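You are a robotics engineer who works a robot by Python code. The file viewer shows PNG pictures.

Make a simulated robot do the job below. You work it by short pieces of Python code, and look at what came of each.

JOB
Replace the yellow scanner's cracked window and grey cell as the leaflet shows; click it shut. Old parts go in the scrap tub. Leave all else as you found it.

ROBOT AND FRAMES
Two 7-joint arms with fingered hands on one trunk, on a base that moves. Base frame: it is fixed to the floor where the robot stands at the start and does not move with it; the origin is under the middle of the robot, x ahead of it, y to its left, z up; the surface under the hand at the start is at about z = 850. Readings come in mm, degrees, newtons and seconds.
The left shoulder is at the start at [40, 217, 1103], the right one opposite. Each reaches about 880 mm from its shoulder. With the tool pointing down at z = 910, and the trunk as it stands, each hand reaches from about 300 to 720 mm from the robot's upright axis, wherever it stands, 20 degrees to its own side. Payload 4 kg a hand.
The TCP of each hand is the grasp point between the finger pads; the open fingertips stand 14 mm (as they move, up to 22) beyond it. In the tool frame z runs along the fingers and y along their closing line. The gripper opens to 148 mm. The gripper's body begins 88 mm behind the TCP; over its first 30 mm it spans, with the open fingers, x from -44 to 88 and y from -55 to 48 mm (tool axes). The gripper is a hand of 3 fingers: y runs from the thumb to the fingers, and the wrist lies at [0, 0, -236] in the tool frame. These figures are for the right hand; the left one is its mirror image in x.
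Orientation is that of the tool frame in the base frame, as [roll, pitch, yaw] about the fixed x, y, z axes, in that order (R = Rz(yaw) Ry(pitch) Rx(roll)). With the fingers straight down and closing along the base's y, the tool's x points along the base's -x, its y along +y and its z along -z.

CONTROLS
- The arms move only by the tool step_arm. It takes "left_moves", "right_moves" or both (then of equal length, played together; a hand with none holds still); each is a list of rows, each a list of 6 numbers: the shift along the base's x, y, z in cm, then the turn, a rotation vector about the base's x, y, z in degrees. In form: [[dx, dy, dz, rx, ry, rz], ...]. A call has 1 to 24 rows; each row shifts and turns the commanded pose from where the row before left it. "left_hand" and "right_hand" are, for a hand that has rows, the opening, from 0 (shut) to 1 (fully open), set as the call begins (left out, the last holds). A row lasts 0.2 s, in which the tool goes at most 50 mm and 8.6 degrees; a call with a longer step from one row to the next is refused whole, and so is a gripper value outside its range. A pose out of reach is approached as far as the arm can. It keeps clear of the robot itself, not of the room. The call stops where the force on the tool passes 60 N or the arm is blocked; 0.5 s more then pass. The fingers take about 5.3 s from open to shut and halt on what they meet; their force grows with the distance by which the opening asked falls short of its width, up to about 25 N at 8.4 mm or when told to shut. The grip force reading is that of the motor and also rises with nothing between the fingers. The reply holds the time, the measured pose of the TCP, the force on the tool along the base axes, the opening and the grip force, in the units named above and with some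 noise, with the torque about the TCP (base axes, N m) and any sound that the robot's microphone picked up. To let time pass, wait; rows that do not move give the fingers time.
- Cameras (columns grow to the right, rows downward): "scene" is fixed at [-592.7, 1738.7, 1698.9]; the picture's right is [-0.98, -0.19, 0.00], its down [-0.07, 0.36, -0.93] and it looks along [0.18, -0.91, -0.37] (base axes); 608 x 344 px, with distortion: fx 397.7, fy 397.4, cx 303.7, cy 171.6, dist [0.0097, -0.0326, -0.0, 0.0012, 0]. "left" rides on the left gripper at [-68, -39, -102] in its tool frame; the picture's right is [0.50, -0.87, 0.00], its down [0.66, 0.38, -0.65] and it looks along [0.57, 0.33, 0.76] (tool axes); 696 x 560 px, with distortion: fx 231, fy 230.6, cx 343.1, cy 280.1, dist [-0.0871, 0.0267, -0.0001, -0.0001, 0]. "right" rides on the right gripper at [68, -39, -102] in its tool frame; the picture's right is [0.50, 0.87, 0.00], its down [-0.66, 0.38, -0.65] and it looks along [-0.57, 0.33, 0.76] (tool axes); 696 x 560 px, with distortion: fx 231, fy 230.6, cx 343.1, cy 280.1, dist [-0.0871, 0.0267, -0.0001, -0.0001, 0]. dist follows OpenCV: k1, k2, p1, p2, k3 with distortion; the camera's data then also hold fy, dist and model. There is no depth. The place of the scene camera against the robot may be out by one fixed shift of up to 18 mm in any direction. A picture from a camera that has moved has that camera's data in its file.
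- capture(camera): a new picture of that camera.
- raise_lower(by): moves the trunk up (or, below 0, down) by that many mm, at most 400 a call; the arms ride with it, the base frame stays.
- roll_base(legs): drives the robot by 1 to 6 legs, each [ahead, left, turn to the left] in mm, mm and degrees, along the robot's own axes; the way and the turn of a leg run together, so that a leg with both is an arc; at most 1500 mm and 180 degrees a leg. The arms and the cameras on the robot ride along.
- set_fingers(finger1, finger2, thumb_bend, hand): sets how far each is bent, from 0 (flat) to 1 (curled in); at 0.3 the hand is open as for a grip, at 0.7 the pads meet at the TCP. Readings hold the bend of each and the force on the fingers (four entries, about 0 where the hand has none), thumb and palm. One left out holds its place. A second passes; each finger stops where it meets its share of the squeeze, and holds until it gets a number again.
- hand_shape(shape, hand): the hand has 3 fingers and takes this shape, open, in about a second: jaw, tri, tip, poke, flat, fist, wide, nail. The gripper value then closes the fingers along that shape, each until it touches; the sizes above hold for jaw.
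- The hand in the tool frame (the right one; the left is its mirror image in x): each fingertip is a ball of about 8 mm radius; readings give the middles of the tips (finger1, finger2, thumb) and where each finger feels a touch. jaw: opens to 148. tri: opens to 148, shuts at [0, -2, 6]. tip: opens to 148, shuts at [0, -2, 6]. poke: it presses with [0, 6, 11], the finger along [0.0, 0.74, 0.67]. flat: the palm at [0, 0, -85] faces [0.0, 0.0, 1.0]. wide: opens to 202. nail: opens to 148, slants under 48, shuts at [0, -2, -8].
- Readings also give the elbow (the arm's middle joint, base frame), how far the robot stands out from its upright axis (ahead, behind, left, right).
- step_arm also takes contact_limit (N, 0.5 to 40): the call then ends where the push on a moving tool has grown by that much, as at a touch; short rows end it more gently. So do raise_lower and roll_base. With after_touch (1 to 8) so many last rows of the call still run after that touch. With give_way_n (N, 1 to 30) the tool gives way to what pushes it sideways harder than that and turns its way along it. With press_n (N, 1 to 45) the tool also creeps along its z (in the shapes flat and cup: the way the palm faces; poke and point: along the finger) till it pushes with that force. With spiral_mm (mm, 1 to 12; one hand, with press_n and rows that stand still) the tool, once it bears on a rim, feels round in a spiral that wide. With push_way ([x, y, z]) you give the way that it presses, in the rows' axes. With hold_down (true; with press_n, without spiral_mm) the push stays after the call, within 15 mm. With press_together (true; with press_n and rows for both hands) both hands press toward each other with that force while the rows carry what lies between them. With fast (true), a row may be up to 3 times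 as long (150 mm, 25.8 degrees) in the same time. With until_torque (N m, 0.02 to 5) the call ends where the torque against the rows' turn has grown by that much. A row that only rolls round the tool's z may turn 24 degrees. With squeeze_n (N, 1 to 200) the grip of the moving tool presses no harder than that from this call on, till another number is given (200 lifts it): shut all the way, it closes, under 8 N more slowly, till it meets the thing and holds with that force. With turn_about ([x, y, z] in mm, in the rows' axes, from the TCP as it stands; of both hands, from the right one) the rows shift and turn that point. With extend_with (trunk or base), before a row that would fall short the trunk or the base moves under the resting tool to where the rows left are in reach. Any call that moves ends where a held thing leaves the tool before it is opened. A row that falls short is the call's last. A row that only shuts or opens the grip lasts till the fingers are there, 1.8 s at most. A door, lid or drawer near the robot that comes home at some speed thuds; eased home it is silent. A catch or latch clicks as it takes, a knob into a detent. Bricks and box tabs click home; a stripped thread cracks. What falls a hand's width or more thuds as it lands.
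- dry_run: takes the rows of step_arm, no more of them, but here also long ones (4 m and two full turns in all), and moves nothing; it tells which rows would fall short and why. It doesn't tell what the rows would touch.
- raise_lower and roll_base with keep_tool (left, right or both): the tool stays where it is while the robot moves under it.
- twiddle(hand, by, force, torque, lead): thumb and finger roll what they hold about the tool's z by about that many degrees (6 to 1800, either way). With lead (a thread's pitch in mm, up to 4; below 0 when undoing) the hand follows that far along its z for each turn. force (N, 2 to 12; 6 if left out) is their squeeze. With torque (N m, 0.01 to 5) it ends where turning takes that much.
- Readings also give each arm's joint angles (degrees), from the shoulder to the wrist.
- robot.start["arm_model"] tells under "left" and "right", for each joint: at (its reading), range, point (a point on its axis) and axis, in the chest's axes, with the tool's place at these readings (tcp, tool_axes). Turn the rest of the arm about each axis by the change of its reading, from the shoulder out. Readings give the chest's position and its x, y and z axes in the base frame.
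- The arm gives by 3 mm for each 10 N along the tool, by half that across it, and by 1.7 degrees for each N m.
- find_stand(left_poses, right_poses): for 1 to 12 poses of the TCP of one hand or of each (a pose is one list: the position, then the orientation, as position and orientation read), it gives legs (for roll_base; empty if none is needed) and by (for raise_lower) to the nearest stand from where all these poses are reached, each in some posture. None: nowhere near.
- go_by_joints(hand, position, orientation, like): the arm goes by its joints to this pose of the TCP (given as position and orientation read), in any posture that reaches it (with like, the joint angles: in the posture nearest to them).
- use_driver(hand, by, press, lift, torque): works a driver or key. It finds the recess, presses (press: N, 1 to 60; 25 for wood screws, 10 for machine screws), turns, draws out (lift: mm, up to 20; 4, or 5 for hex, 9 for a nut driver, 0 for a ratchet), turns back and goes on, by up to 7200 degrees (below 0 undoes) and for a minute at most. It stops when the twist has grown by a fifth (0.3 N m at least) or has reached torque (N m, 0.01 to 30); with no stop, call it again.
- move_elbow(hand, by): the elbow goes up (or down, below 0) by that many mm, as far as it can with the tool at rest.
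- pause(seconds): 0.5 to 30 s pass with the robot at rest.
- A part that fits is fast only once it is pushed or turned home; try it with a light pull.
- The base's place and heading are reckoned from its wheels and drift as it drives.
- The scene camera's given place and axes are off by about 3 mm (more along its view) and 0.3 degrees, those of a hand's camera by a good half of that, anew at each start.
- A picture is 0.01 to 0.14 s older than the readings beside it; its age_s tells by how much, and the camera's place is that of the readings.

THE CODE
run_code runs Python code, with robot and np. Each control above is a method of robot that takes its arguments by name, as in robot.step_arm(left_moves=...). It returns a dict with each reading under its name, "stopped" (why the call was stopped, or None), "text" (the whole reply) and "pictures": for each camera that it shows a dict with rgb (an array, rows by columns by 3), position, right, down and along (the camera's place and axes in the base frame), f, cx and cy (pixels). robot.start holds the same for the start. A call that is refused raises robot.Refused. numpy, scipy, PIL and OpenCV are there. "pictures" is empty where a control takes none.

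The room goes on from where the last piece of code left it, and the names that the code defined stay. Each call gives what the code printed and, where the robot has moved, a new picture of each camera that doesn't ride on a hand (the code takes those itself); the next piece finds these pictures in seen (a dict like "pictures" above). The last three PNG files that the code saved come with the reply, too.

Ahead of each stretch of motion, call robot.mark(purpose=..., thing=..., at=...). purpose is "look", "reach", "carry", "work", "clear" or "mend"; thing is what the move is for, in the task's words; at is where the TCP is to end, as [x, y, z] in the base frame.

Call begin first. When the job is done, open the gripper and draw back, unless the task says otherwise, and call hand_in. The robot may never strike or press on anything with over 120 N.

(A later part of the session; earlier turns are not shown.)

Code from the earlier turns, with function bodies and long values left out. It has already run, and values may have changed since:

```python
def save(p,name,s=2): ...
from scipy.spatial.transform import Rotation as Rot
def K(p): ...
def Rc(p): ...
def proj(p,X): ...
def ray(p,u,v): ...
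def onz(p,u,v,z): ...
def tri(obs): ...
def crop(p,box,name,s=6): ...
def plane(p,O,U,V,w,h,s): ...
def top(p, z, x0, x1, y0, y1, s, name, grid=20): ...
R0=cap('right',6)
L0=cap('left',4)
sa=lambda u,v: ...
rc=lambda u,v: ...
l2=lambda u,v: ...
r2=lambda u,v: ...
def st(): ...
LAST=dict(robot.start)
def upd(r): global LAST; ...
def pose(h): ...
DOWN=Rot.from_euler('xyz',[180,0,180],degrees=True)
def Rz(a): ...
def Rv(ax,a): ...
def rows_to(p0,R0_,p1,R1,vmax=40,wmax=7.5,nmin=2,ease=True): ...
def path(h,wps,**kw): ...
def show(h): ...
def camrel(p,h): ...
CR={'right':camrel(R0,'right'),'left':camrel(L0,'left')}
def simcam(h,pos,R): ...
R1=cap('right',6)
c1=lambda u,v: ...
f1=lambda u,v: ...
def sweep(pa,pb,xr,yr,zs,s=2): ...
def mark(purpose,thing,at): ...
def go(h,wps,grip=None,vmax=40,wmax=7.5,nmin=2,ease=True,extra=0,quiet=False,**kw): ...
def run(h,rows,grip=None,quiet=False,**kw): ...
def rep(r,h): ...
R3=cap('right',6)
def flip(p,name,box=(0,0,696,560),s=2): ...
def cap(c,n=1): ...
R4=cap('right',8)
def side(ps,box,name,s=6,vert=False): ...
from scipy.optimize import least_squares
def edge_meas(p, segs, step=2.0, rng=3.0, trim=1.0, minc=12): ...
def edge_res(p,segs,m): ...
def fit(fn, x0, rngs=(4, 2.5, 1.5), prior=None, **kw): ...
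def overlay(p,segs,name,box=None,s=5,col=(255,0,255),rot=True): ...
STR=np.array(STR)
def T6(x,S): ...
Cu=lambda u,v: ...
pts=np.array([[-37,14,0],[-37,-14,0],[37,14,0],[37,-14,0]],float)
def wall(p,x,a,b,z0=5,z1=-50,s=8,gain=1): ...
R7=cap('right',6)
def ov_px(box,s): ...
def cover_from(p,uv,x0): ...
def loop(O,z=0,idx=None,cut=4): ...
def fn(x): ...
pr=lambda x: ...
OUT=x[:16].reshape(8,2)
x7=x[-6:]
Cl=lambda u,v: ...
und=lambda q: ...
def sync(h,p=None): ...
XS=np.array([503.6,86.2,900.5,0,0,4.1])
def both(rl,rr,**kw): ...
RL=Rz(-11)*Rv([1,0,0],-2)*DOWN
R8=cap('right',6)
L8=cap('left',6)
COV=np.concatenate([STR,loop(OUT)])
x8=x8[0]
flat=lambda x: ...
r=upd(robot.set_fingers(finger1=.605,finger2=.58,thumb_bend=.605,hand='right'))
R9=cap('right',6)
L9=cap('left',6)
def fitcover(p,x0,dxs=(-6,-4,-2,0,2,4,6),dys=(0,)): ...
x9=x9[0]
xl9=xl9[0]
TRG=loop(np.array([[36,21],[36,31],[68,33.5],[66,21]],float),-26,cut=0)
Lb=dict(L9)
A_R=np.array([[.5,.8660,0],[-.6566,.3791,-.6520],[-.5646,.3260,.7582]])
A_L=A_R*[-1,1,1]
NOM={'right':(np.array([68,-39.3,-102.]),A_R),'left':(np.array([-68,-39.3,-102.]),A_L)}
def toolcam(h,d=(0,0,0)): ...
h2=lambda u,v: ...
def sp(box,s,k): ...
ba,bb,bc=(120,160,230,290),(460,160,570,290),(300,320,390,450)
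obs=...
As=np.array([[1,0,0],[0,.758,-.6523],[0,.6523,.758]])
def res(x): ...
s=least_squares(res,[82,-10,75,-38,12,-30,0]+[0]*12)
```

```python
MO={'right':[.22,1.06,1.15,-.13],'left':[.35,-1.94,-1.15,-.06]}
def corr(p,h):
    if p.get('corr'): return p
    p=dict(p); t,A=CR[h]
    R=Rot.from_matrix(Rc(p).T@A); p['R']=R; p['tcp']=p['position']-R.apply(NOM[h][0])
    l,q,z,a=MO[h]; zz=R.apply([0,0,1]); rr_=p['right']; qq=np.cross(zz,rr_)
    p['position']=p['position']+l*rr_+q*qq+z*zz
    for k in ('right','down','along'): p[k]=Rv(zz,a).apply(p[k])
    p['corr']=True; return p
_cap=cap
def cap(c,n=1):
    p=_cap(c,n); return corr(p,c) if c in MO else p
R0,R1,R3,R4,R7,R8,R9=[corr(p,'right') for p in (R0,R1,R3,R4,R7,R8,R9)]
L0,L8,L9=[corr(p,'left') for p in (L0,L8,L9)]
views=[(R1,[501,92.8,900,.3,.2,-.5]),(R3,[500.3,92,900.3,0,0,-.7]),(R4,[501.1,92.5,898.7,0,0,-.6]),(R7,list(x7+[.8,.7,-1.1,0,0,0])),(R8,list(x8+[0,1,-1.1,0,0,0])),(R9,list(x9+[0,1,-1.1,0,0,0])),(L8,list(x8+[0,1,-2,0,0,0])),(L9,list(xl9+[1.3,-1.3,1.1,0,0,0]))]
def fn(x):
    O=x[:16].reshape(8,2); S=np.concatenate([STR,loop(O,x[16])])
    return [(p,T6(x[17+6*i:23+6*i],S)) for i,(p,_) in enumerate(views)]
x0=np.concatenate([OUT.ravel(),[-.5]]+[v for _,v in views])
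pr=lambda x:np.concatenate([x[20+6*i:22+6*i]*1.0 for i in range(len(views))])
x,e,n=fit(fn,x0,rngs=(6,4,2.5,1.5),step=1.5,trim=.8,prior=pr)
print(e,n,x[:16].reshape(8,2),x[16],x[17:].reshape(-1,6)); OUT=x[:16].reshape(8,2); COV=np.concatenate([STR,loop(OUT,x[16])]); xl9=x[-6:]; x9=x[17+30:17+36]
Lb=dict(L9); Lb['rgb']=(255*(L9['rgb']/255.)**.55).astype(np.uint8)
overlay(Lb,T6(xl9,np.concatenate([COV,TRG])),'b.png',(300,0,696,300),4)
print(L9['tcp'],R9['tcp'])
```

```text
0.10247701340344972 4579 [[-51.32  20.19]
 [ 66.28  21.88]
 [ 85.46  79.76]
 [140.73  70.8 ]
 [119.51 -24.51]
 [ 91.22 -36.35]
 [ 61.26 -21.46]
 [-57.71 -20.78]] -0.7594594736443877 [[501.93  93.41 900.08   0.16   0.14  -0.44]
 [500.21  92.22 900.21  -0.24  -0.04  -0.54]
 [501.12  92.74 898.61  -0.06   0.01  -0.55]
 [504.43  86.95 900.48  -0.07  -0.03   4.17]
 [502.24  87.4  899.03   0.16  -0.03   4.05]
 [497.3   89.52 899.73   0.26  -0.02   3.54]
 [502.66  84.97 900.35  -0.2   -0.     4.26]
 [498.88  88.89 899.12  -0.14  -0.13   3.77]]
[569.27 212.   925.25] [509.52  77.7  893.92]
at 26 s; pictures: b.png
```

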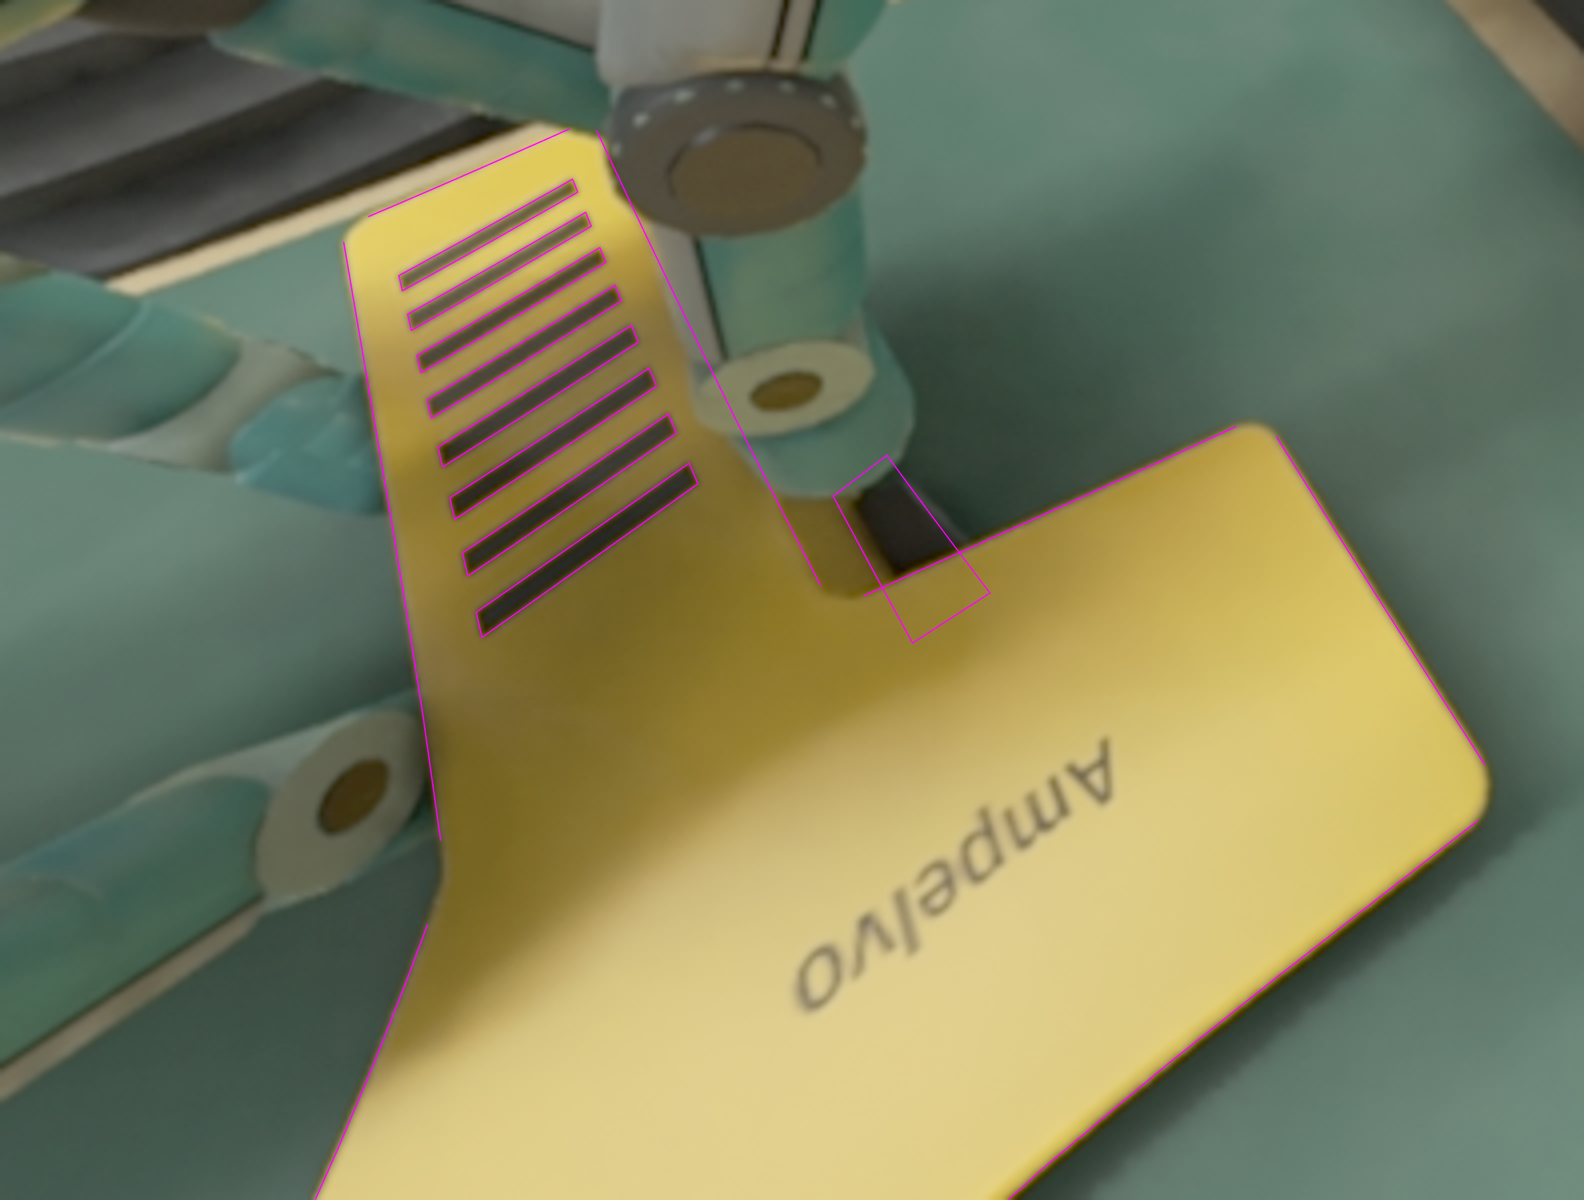

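```python
sync('left',L9); TH=RL.apply([0,-81.6,6.1])
w=lambda q:T6(flat(xl9),q)-TH
mark('reach',"scanner's lower shell",w([54,31,-20]))
r=go('left',[(w([54,34,3]),RL),(w([54,31.3,-12]),RL)],vmax=8,ease=False,contact_limit=3)
if not r['stopped']:
    r=run('left',[[0,0,-.15,0,0,0]]*8,contact_limit=3)
rep(r,'right')
L10=cap('left',6); R10=cap('right',4)
def gam(p,g=.55): q=dict(p); q['rgb']=(255*(p['rgb']/255.)**g).astype(np.uint8); return q
xl10=fitcover(L10,xl9,dxs=(-2,0,2)); print(xl10,L10['tcp']); xl10=xl10[0]
def inv6(x,X): return Rot.from_euler('xyz',x[3:6],degrees=True).inv().apply(np.array(X)-x[:3])
print('tip in cover frame',inv6(xl10,L10['tcp']+L10['R'].apply(LAST['left_fingertips'][2])))
overlay(gam(L10),T6(xl10,np.concatenate([COV,TRG])),'b.png',(300,0,696,350),3)
```

```text
time_s: 27.5 | position: [566.8, 206.8, 891.2] | orientation: [-177.9, 0.2, 168.7] | force: [0.4, -0.2, 0.0] | wrist_torque: [0.0, -0.02, 0.01] | grip_width: 147.9 | finger_force: 0.0 | shape: jaw | bend: [0.3, 0.3, 0.3] | finger forces: [0.0, 0.0, 0.0, 0.1, 0.0, 0.0] | fingertips: [[-70.8, 41.2, 5.8], [71.2, 41.0, 6.0], [-0.1, -81.6, 6.1]] | joint angles: [93.7, 35.1, -91.4, 83.6, -120.7, 108.9, -87.8] | elbow: [354.1, 401.3, 1125.2] | left joints allow a turn about the tool's z of: [90.0, -280.0] | chest position: [5.5, 2.0, 1102.6]
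time_s: 29.5 | position: [568.4, 205.7, 885.4] | orientation: [-177.7, 0.1, 168.6] | force: [-0.3, -0.4, 1.9] | wrist_torque: [-0.12, 0.03, 0.0] | grip_width: 147.9 | finger_force: 0.1 | shape: jaw | bend: [0.3, 0.3, 0.3] | finger forces: [0.0, 0.0, 0.1, 0.0, 1.8, 0.1] | fingertips: [[-70.8, 41.2, 5.8], [71.2, 41.0, 6.0], [-0.1, -81.6, 6.1]] | touch: [-, -, [-0.5, -82.1, 12.6]] | joint angles: [93.0, 35.0, -91.3, 83.3, -120.6, 108.1, -87.6] | elbow: [353.9, 401.0, 1117.6] | left joints allow a turn about the tool's z of: [90.0, -280.0] | chest position: [5.3, 2.2, 1102.6] | stopped in row 8 (left hand): the force on the tool changed by as much as was asked; the commanded pose now lies on the row's line, as far along as the tool got
time_s: 29.5 | position: [511.1, 76.8, 893.7] | orientation: [179.7, -0.1, -115.9] | force: [-0.1, 0.0, 1.8] | wrist_torque: [-0.03, -0.04, -0.02] | grip_width: 37.4 | finger_force: 6.7 | shape: fingers | bend: [0.57, 0.53, 0.6] | finger forces: [1.0, 7.0, 0.0, 0.1, 6.0, 0.0] | fingertips: [[27.3, 14.3, 8.1], [-33.0, 21.1, 7.1], [-1.1, -29.8, 8.1]] | touch: [[20.6, 18.1, 8.0], [-27.8, 18.1, 7.3], [-4.9, -26.4, 8.1]] | joint angles: [96.7, -0.4, -95.0, 74.3, -115.3, 105.1, 67.1] | elbow: [402.8, -185.3, 1141.6] | left joints allow a turn about the tool's z of: [90.0, -280.0] | chest position: [5.3, 2.2, 1102.6] | stopped in row 8 (left hand): the force on the tool changed by as much as was asked; the commanded pose now lies on the row's line, as far along as the tool got
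(array([498.41,  88.91, 900.15,  -0.24,  -0.04,   3.77]), 0.29333486455774443, 561) [567.21 205.5  885.33]
tip in cover frame [ 55.08  32.91 -17.54]
at 30 s; pictures: scene, b.png
```

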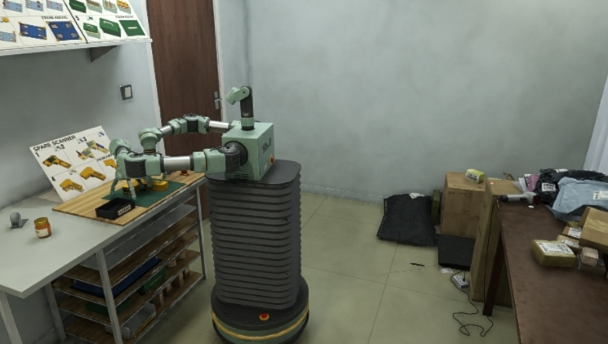

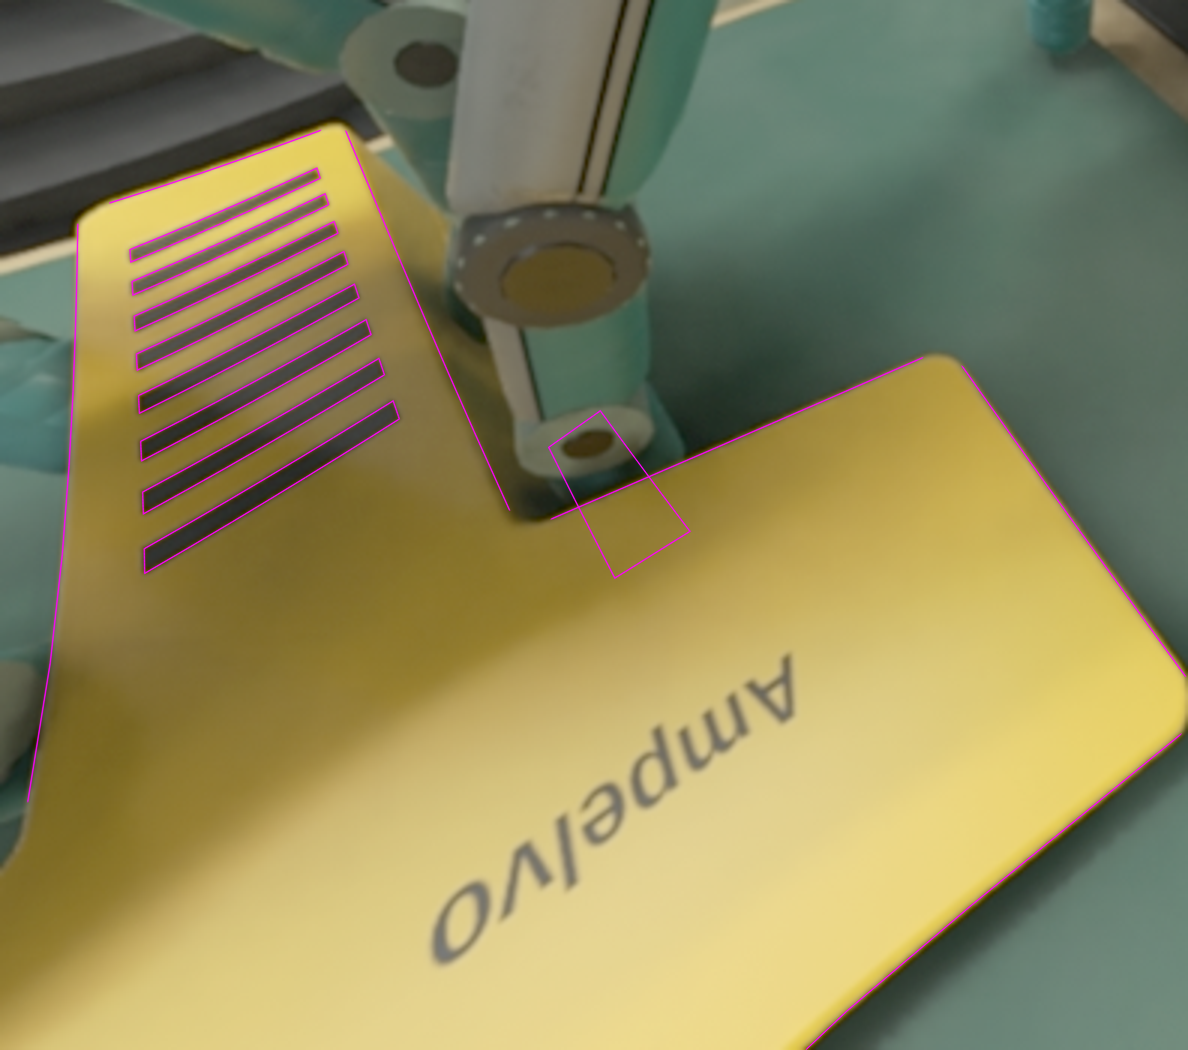

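```python
mark('work',"scanner's lower shell",pose('left')[0]+[0,0,-3])
r=run('left',[[0,-.04,-.12,0,0,0]]*3,contact_limit=8)
mark('work',"scanner's cover",[511,77,902])
r=run('right',[[0,0,.1,0,0,0]]*8,contact_limit=14); rep(r,'left')
L11=cap('left',6); R11=cap('right',6)
x11=fitcover(R11,x9+[0,0,6,0,0,0],dxs=(-2,0,2),dys=(-3,0,3)); print(x11,R11['tcp'])
flip(gam(R11,.75),'a.png',(100,100,600,450),3); flip(gam(L11),'b.png',(300,0,696,350),3)
```

```text
time_s: 30.5 | position: [567.4, 205.9, 883.0] | orientation: [-177.3, 0.4, 168.6] | force: [0.6, 2.1, 5.8] | wrist_torque: [-0.45, 0.08, -0.01] | grip_width: 147.9 | finger_force: 0.1 | shape: jaw | bend: [0.3, 0.3, 0.3] | finger forces: [0.1, 0.1, 0.0, 0.0, 5.6, 0.0] | fingertips: [[-70.8, 41.2, 5.8], [71.2, 41.0, 6.0], [-0.1, -81.6, 6.1]] | touch: [-, -, [0.6, -82.3, 11.8]] | joint angles: [92.7, 35.1, -91.1, 83.3, -120.5, 107.7, -87.5] | elbow: [355.6, 401.8, 1118.6] | left joints allow a turn about the tool's z of: [90.0, -280.0] | chest position: [4.9, 2.3, 1102.6]
time_s: 32.6 | position: [512.2, 76.8, 898.6] | orientation: [179.8, -0.2, -116.0] | force: [0.9, -0.8, -7.1] | wrist_torque: [-0.14, 0.01, -0.04] | grip_width: 37.9 | finger_force: 6.9 | shape: fingers | bend: [0.57, 0.53, 0.6] | finger forces: [1.3, 6.0, 0.1, 0.1, 5.9, 0.0] | fingertips: [[27.3, 14.3, 8.1], [-33.0, 21.1, 7.1], [-1.1, -29.8, 8.1]] | touch: [[21.0, 17.9, 7.8], [-27.8, 18.1, 6.4], [-5.0, -28.3, 7.5]] | joint angles: [97.3, -0.6, -95.0, 74.0, -114.9, 105.6, 66.7] | elbow: [401.8, -184.0, 1146.5] | right joints allow a turn about the tool's z of: [130.0, -240.0] | chest position: [5.5, 2.2, 1102.6]
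time_s: 32.6 | position: [567.3, 204.7, 885.1] | orientation: [-176.8, 0.3, 168.6] | force: [-1.1, 1.4, 6.9] | wrist_torque: [-0.6, 0.11, -0.06] | grip_width: 147.8 | finger_force: 0.0 | shape: jaw | bend: [0.3, 0.3, 0.3] | finger forces: [0.1, 0.0, 0.0, 0.0, 7.5, 0.0] | fingertips: [[-70.8, 41.2, 5.8], [71.2, 41.0, 6.0], [-0.1, -81.6, 6.1]] | touch: [-, -, [0.1, -85.2, 12.1]] | joint angles: [92.7, 35.3, -90.8, 83.2, -120.1, 107.6, -87.8] | elbow: [355.7, 401.3, 1121.2] | right joints allow a turn about the tool's z of: [130.0, -240.0] | chest position: [5.5, 2.2, 1102.6]
(array([499.41,  89.85, 902.17,  -1.77,   0.32,   3.79]), 0.1058195136351693, 506) [511.72  77.85 898.27]
at 33 s; pictures: scene, a.png, b.png
```

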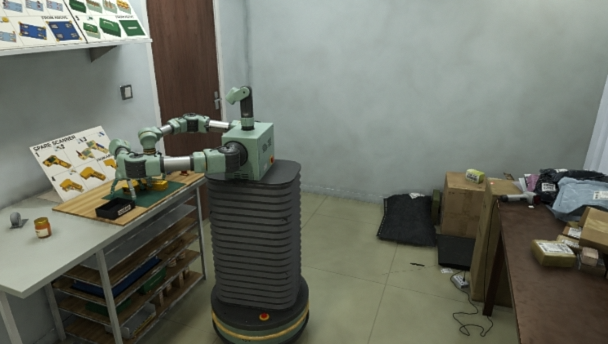

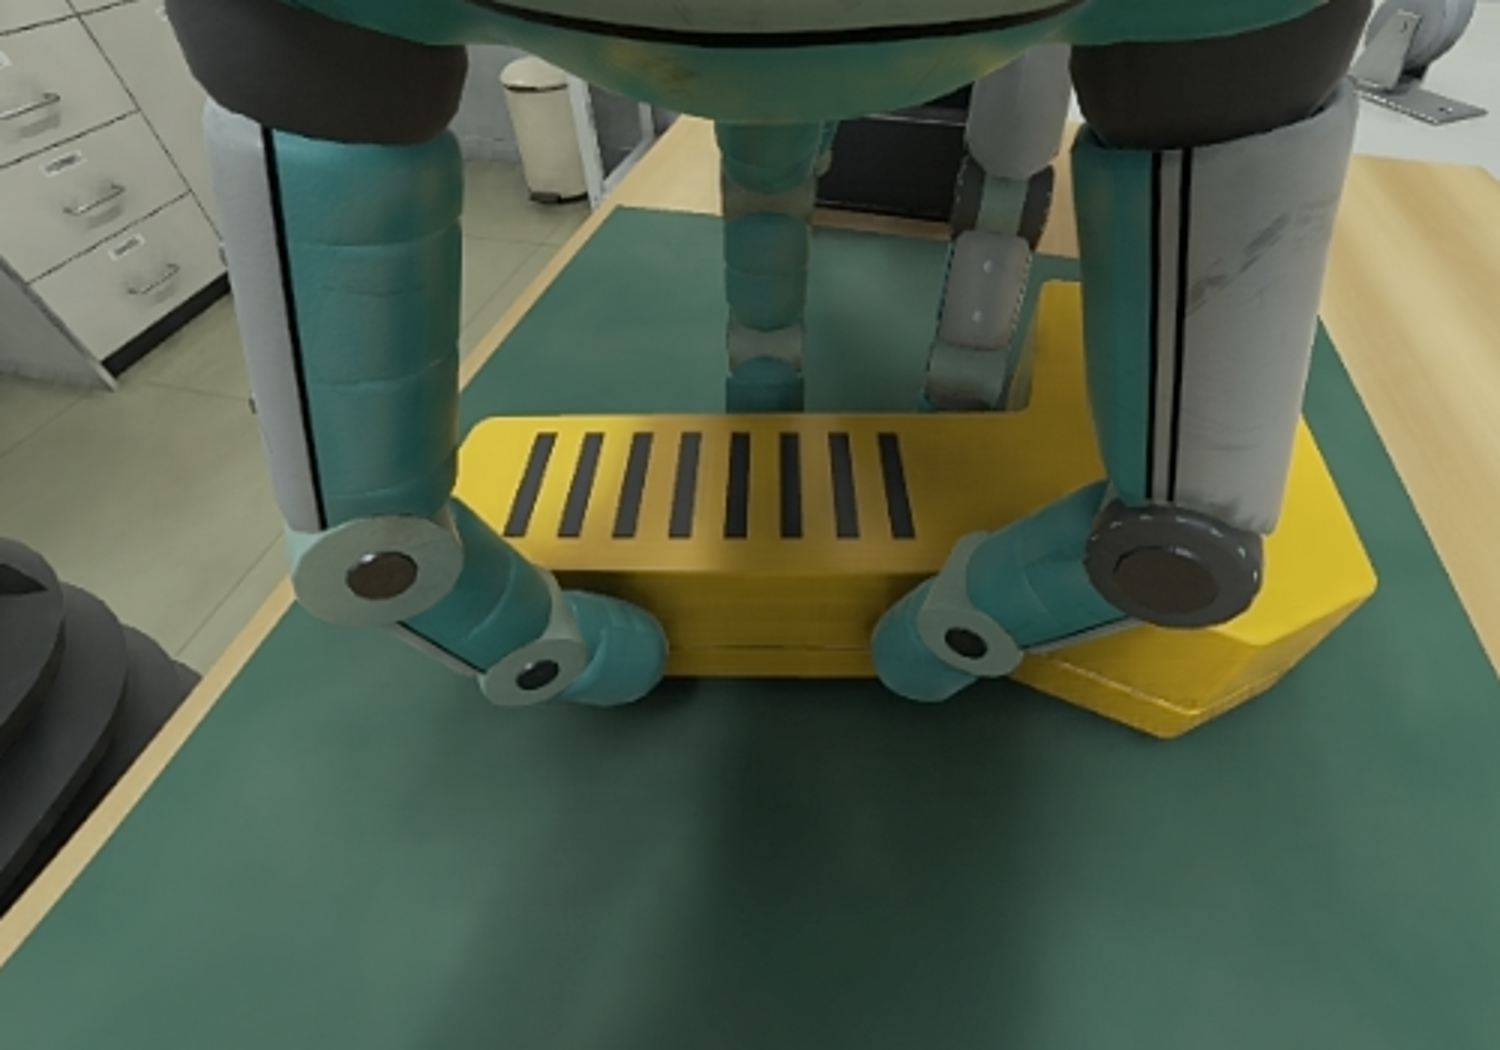

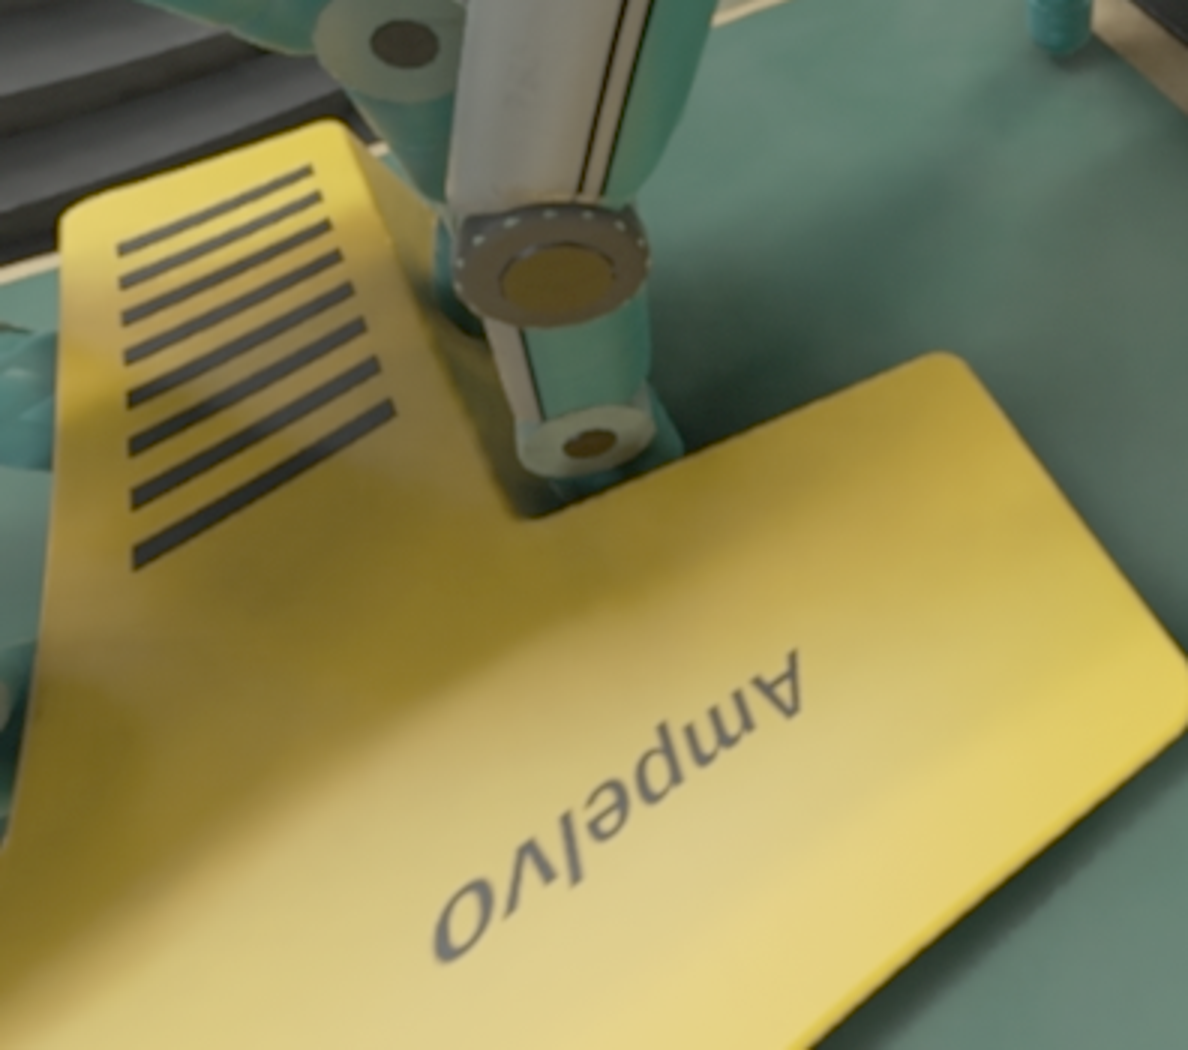

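```python
mark('work',"scanner's cover",[511,77,893])
r=run('right',[[0,0,-.17,0,0,0]]*5,squeeze_n=200)
r=run('left',[[0,0,.25,0,0,0],[0,0,.25,0,0,0],[0,-.15,0,0,0,0],[0,-.1,-.05,0,0,0]])
r=upd(robot.set_fingers(finger1=.62,finger2=.68,thumb_bend=.62,hand='right')); rep(r,'right'); rep(r,'left')
def status(x0):
    global Ln,Rn,xl,xr
    Ln=cap('left',4); Rn=cap('right',4)
    xl=fitcover(Ln,x0,dxs=(-3,0,3),dys=(-3,0,3))[0]; xr=fitcover(Rn,x0,dxs=(-3,0,3),dys=(-3,0,3))[0]
    print('cover L',xl,'R',xr)
    print('left thumb in cover frame',inv6(xl,Ln['tcp']+Ln['R'].apply(LAST['left_fingertips'][2])))
    print('right tips in cover frame',inv6(xr,Rn['tcp']+Rn['R'].apply(LAST['right_fingertips'])))
    overlay(gam(Rn,.75),T6(xr,COV),'a.png',(100,100,600,450),3); overlay(gam(Ln),T6(xl,COV),'b.png',(300,0,696,350),3)
status(x9)
```

```text
time_s: 33.8 | position: [511.0, 75.9, 894.5] | orientation: [179.7, 0.0, -115.9] | force: [-0.4, -0.4, 1.1] | wrist_torque: [0.0, 0.0, -0.01] | grip_width: 36.1 | finger_force: 7.4 | shape: fingers | bend: [0.58, 0.53, 0.6] | finger forces: [2.0, 6.8, 0.0, 0.0, 5.6, 0.0] | fingertips: [[26.0, 14.1, 9.1], [-33.2, 19.9, 7.4], [-1.1, -29.8, 8.1]] | touch: [[20.3, 17.0, 9.4], [-28.0, 17.0, 7.7], [-5.6, -28.4, 8.3]] | joint angles: [96.8, -0.4, -95.0, 74.3, -115.1, 105.1, 67.0] | elbow: [405.8, -186.1, 1143.4] | right joints allow a turn about the tool's z of: [130.0, -240.0] | chest position: [5.5, 1.7, 1102.2]
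time_s: 35.2 | position: [565.6, 203.2, 884.4] | orientation: [-177.7, 0.1, 168.8] | force: [1.1, -0.1, 0.7] | wrist_torque: [-0.1, 0.02, 0.0] | grip_width: 147.4 | finger_force: 0.0 | shape: jaw | bend: [0.3, 0.3, 0.3] | finger forces: [0.0, 0.0, 0.0, 0.0, 1.0, 0.0] | fingertips: [[-70.8, 41.2, 5.8], [71.2, 41.0, 6.0], [0.3, -80.8, 6.2]] | touch: [-, -, [-0.1, -79.9, 13.1]] | joint angles: [93.1, 34.8, -91.3, 83.8, -120.7, 108.1, -86.9] | elbow: [357.8, 402.0, 1119.2] | left joints allow a turn about the tool's z of: [90.0, -280.0] | chest position: [5.7, 1.8, 1102.1]
time_s: 36.5 | position: [513.0, 75.8, 893.8] | orientation: [179.5, 0.2, -116.2] | force: [1.8, -4.9, 1.6] | mean force: [1.32, -3.05, 1.93] | wrist_torque: [0.21, 0.05, -0.15] | grip_width: 14.4 | finger_force: 10.3 | shape: fingers | bend: [0.65, 0.48, 0.64] | finger forces: [0.0, 8.9, 0.0, 0.0, 13.0, 0.0] | fingertips: [[14.3, 9.3, 4.3], [-39.4, 27.6, 9.9], [0.1, -15.7, 4.3]] | touch: [-, [-35.1, 25.0, 9.5], [-6.2, -14.3, 5.3]] | joint angles: [96.6, 0.0, -94.8, 74.5, -115.2, 104.8, 67.2] | elbow: [402.4, -185.2, 1144.5] | chest position: [5.6, 1.7, 1102.1]
time_s: 36.5 | position: [565.0, 203.3, 885.3] | orientation: [-177.6, 0.1, 168.2] | force: [-1.4, 3.6, 3.1] | mean force: [-2.18, 2.73, 2.13] | wrist_torque: [-0.15, 0.06, -0.27] | grip_width: 147.3 | finger_force: 0.0 | shape: jaw | bend: [0.3, 0.3, 0.3] | finger forces: [0.0, 0.0, 0.1, 0.0, 6.5, 0.1] | fingertips: [[-70.8, 41.2, 5.8], [71.2, 41.0, 6.0], [0.3, -80.8, 6.2]] | touch: [-, -, [-3.1, -85.7, 7.8]] | joint angles: [93.2, 35.0, -91.4, 83.9, -120.5, 108.2, -87.6] | elbow: [355.8, 400.5, 1121.6] | chest position: [5.6, 1.7, 1102.1]
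cover L [494.42  91.24 897.22  -6.3    1.8    2.34] R [499.97  90.78 901.73  -7.22   1.    -1.5 ]
left thumb in cover frame [55.59 31.49 -8.05]
right tips in cover frame [[ -2.12 -21.24 -13.72]
 [  3.84  35.42 -11.54]
 [ 26.53 -18.89 -13.05]]
at 37 s; pictures: scene, a.png, b.png
```

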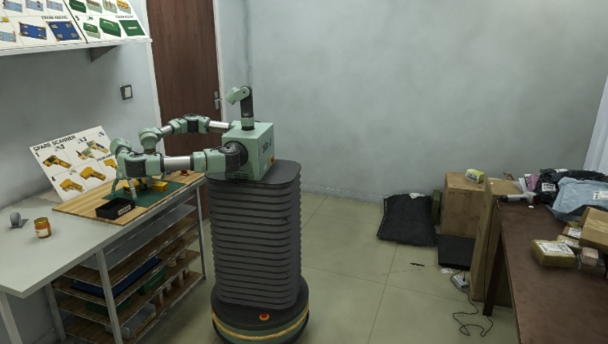

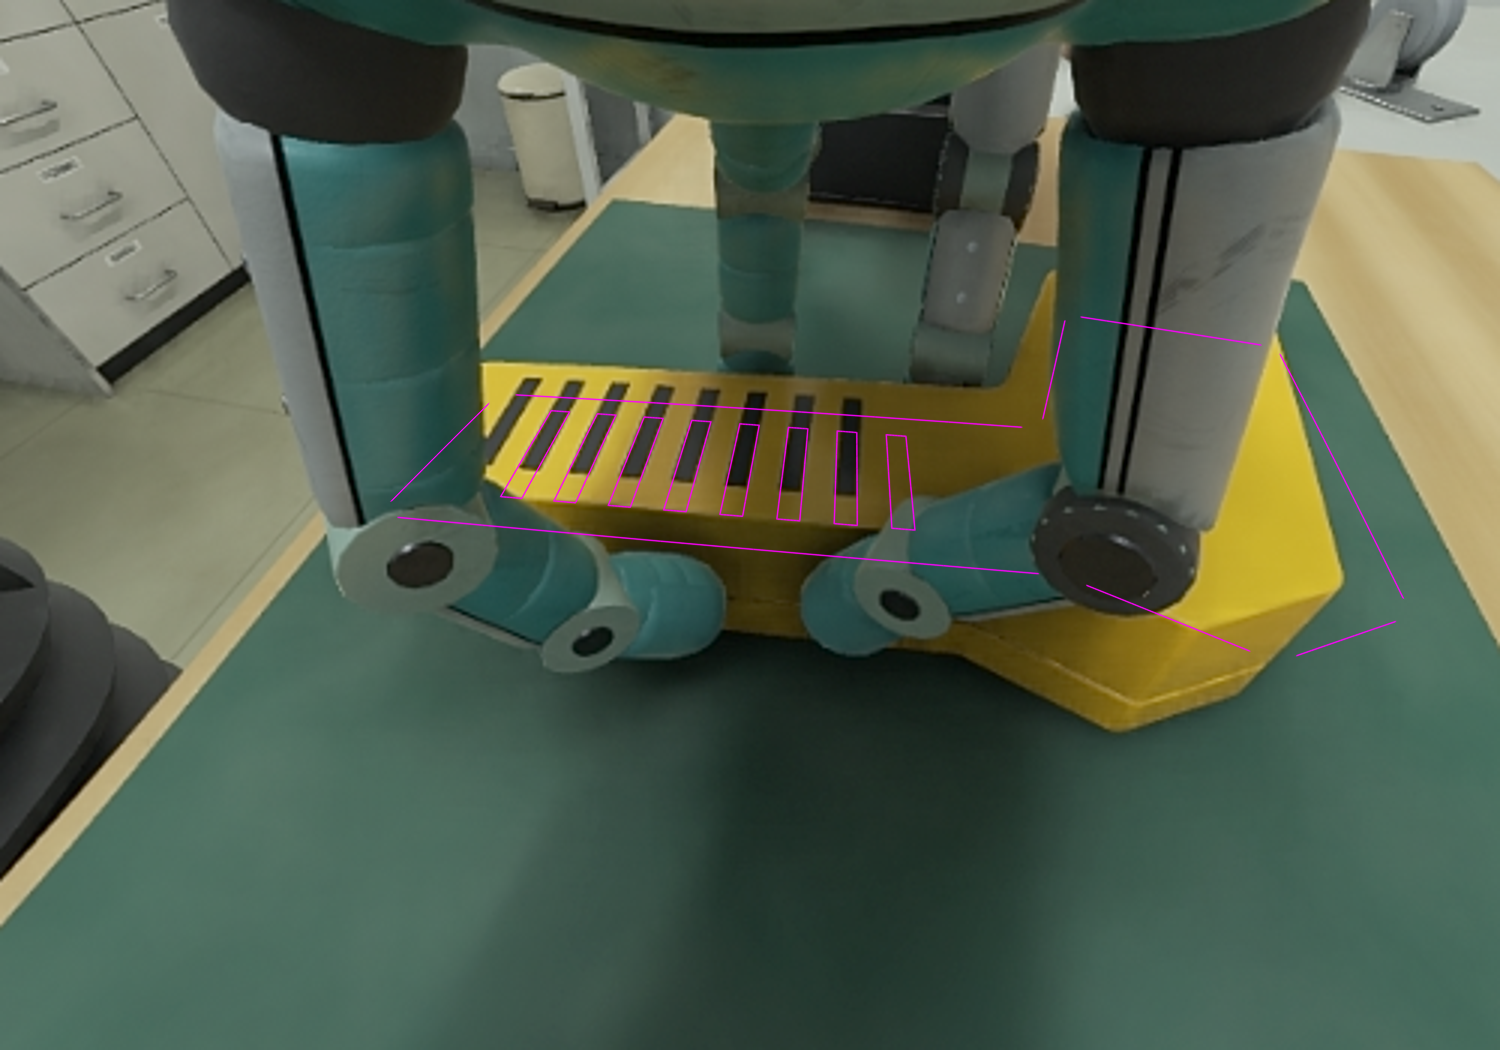

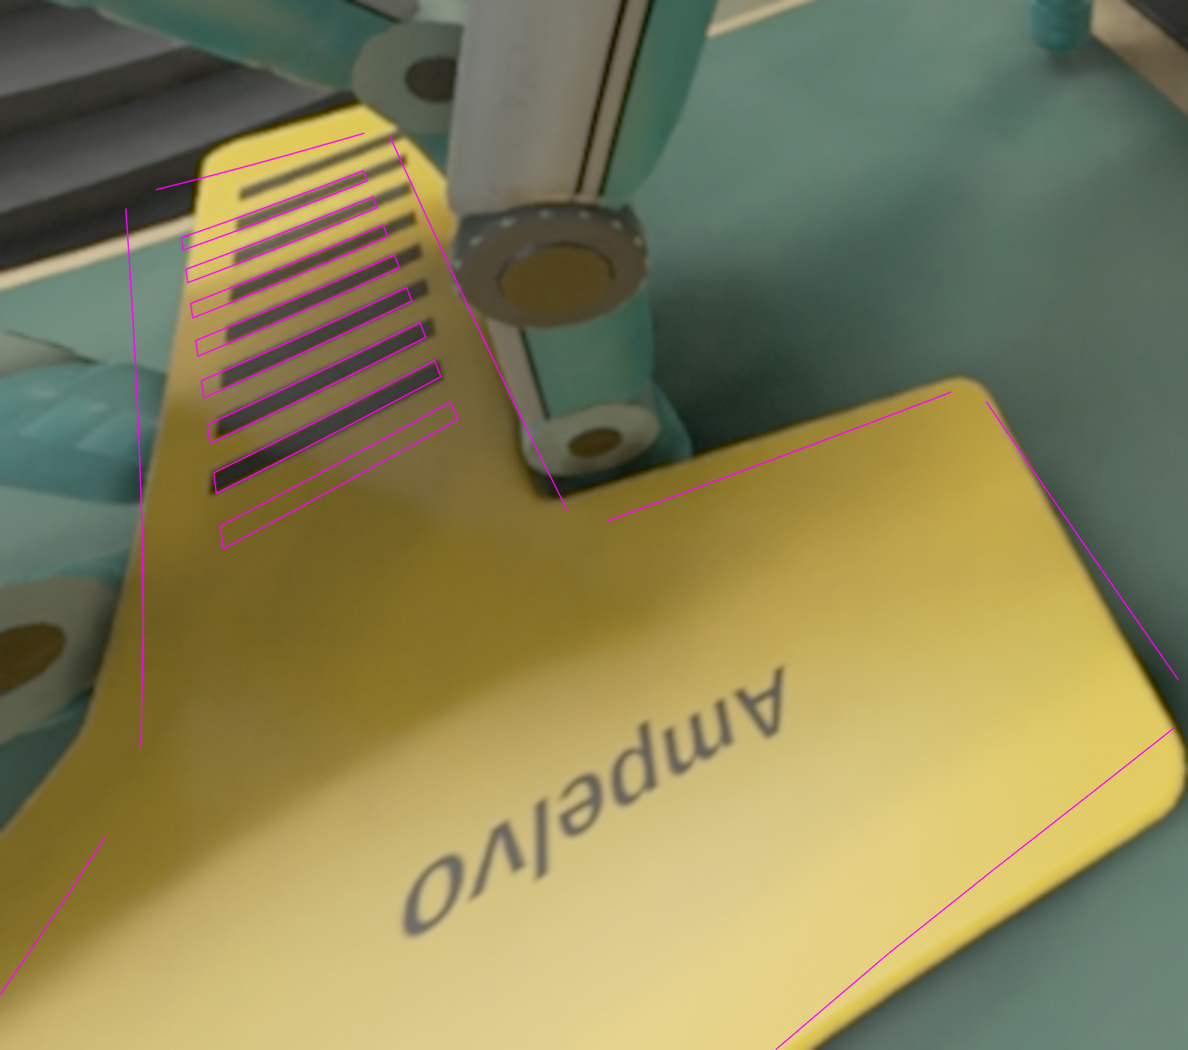

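```python
def cover_pts(p,uv,x0):
    x=least_squares(lambda x:(proj(p,T6(np.array([*x[:3],0,0,x[3]]),pts))-np.array(uv)).ravel(),[*x0[:3],x0[5]]).x
    return fitcover(p,[*x[:3],0,0,x[3]],dxs=(0,))
C=ov_px((300,0,696,350),3)
xl=cover_pts(Ln,[C(404,127),C(240,189),C(441,377),C(213,494)],x9); print(xl); xl=xl[0]
status(xl)
print(Ln['position'],Rn['position'])
sync('right',Rn); sync('left',Ln)
for x0_ in (26,20,14):
    g=T6(flat(xl),[x0_,-12,-9]); RG=Rz(180+xl[5])*DOWN; p0,R_=pose('right')
    rr=rows_to(p0,R_,p0+[0,0,28],R_)+rows_to(p0+[0,0,28],R_,g+[0,0,30],RG,ease=False,wmax=8.5)+rows_to(g+[0,0,30],RG,g,RG)
    print(x0_,g,g+RG.apply(NOM['right'][0]),len(rr),robot.dry_run(right_moves=rr)['text'])
Sn=cap('scene',8); crop(Sn,(95,110,195,200),'c.png',10)
```

```text
(array([491.41,  98.12, 901.97,  -2.39,  -0.82,  -3.37]), 0.19769908613229914, 521)
cover L [491.41  98.12 901.97  -2.39  -0.82  -3.38] R [490.56  99.51 902.07  -1.72  -0.81  -3.67]
left thumb in cover frame [ 55.04  29.82 -17.52]
right tips in cover frame [[  8.34 -30.61 -12.29]
 [ 11.99  26.18 -15.7 ]
 [ 36.87 -27.1  -12.72]]
[625.72 153.6  991.6 ] [517.1   -1.65 995.16]
26 [516.66  84.61 892.97] [586.86 119.84 994.97] 18 every row is in reach
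right fingertips at the last pose, as now bent (base frame): [[531.0, 76.0, 888.0], [475.0, 60.0, 881.0], [518.0, 101.0, 888.0]]
20 [510.67  84.97 892.97] [580.87 120.2  994.97] 18 every row is in reach
right fingertips at the last pose, as now bent (base frame): [[524.0, 76.0, 888.0], [468.0, 60.0, 881.0], [511.0, 101.0, 888.0]]
14 [504.68  85.32 892.97] [574.88 120.55 994.97] 18 every row is in reach
right fingertips at the last pose, as now bent (base frame): [[519.0, 76.0, 888.0], [463.0, 60.0, 881.0], [505.0, 101.0, 888.0]]
at 37 s; pictures: scene, a.png, b.png, c.png
```

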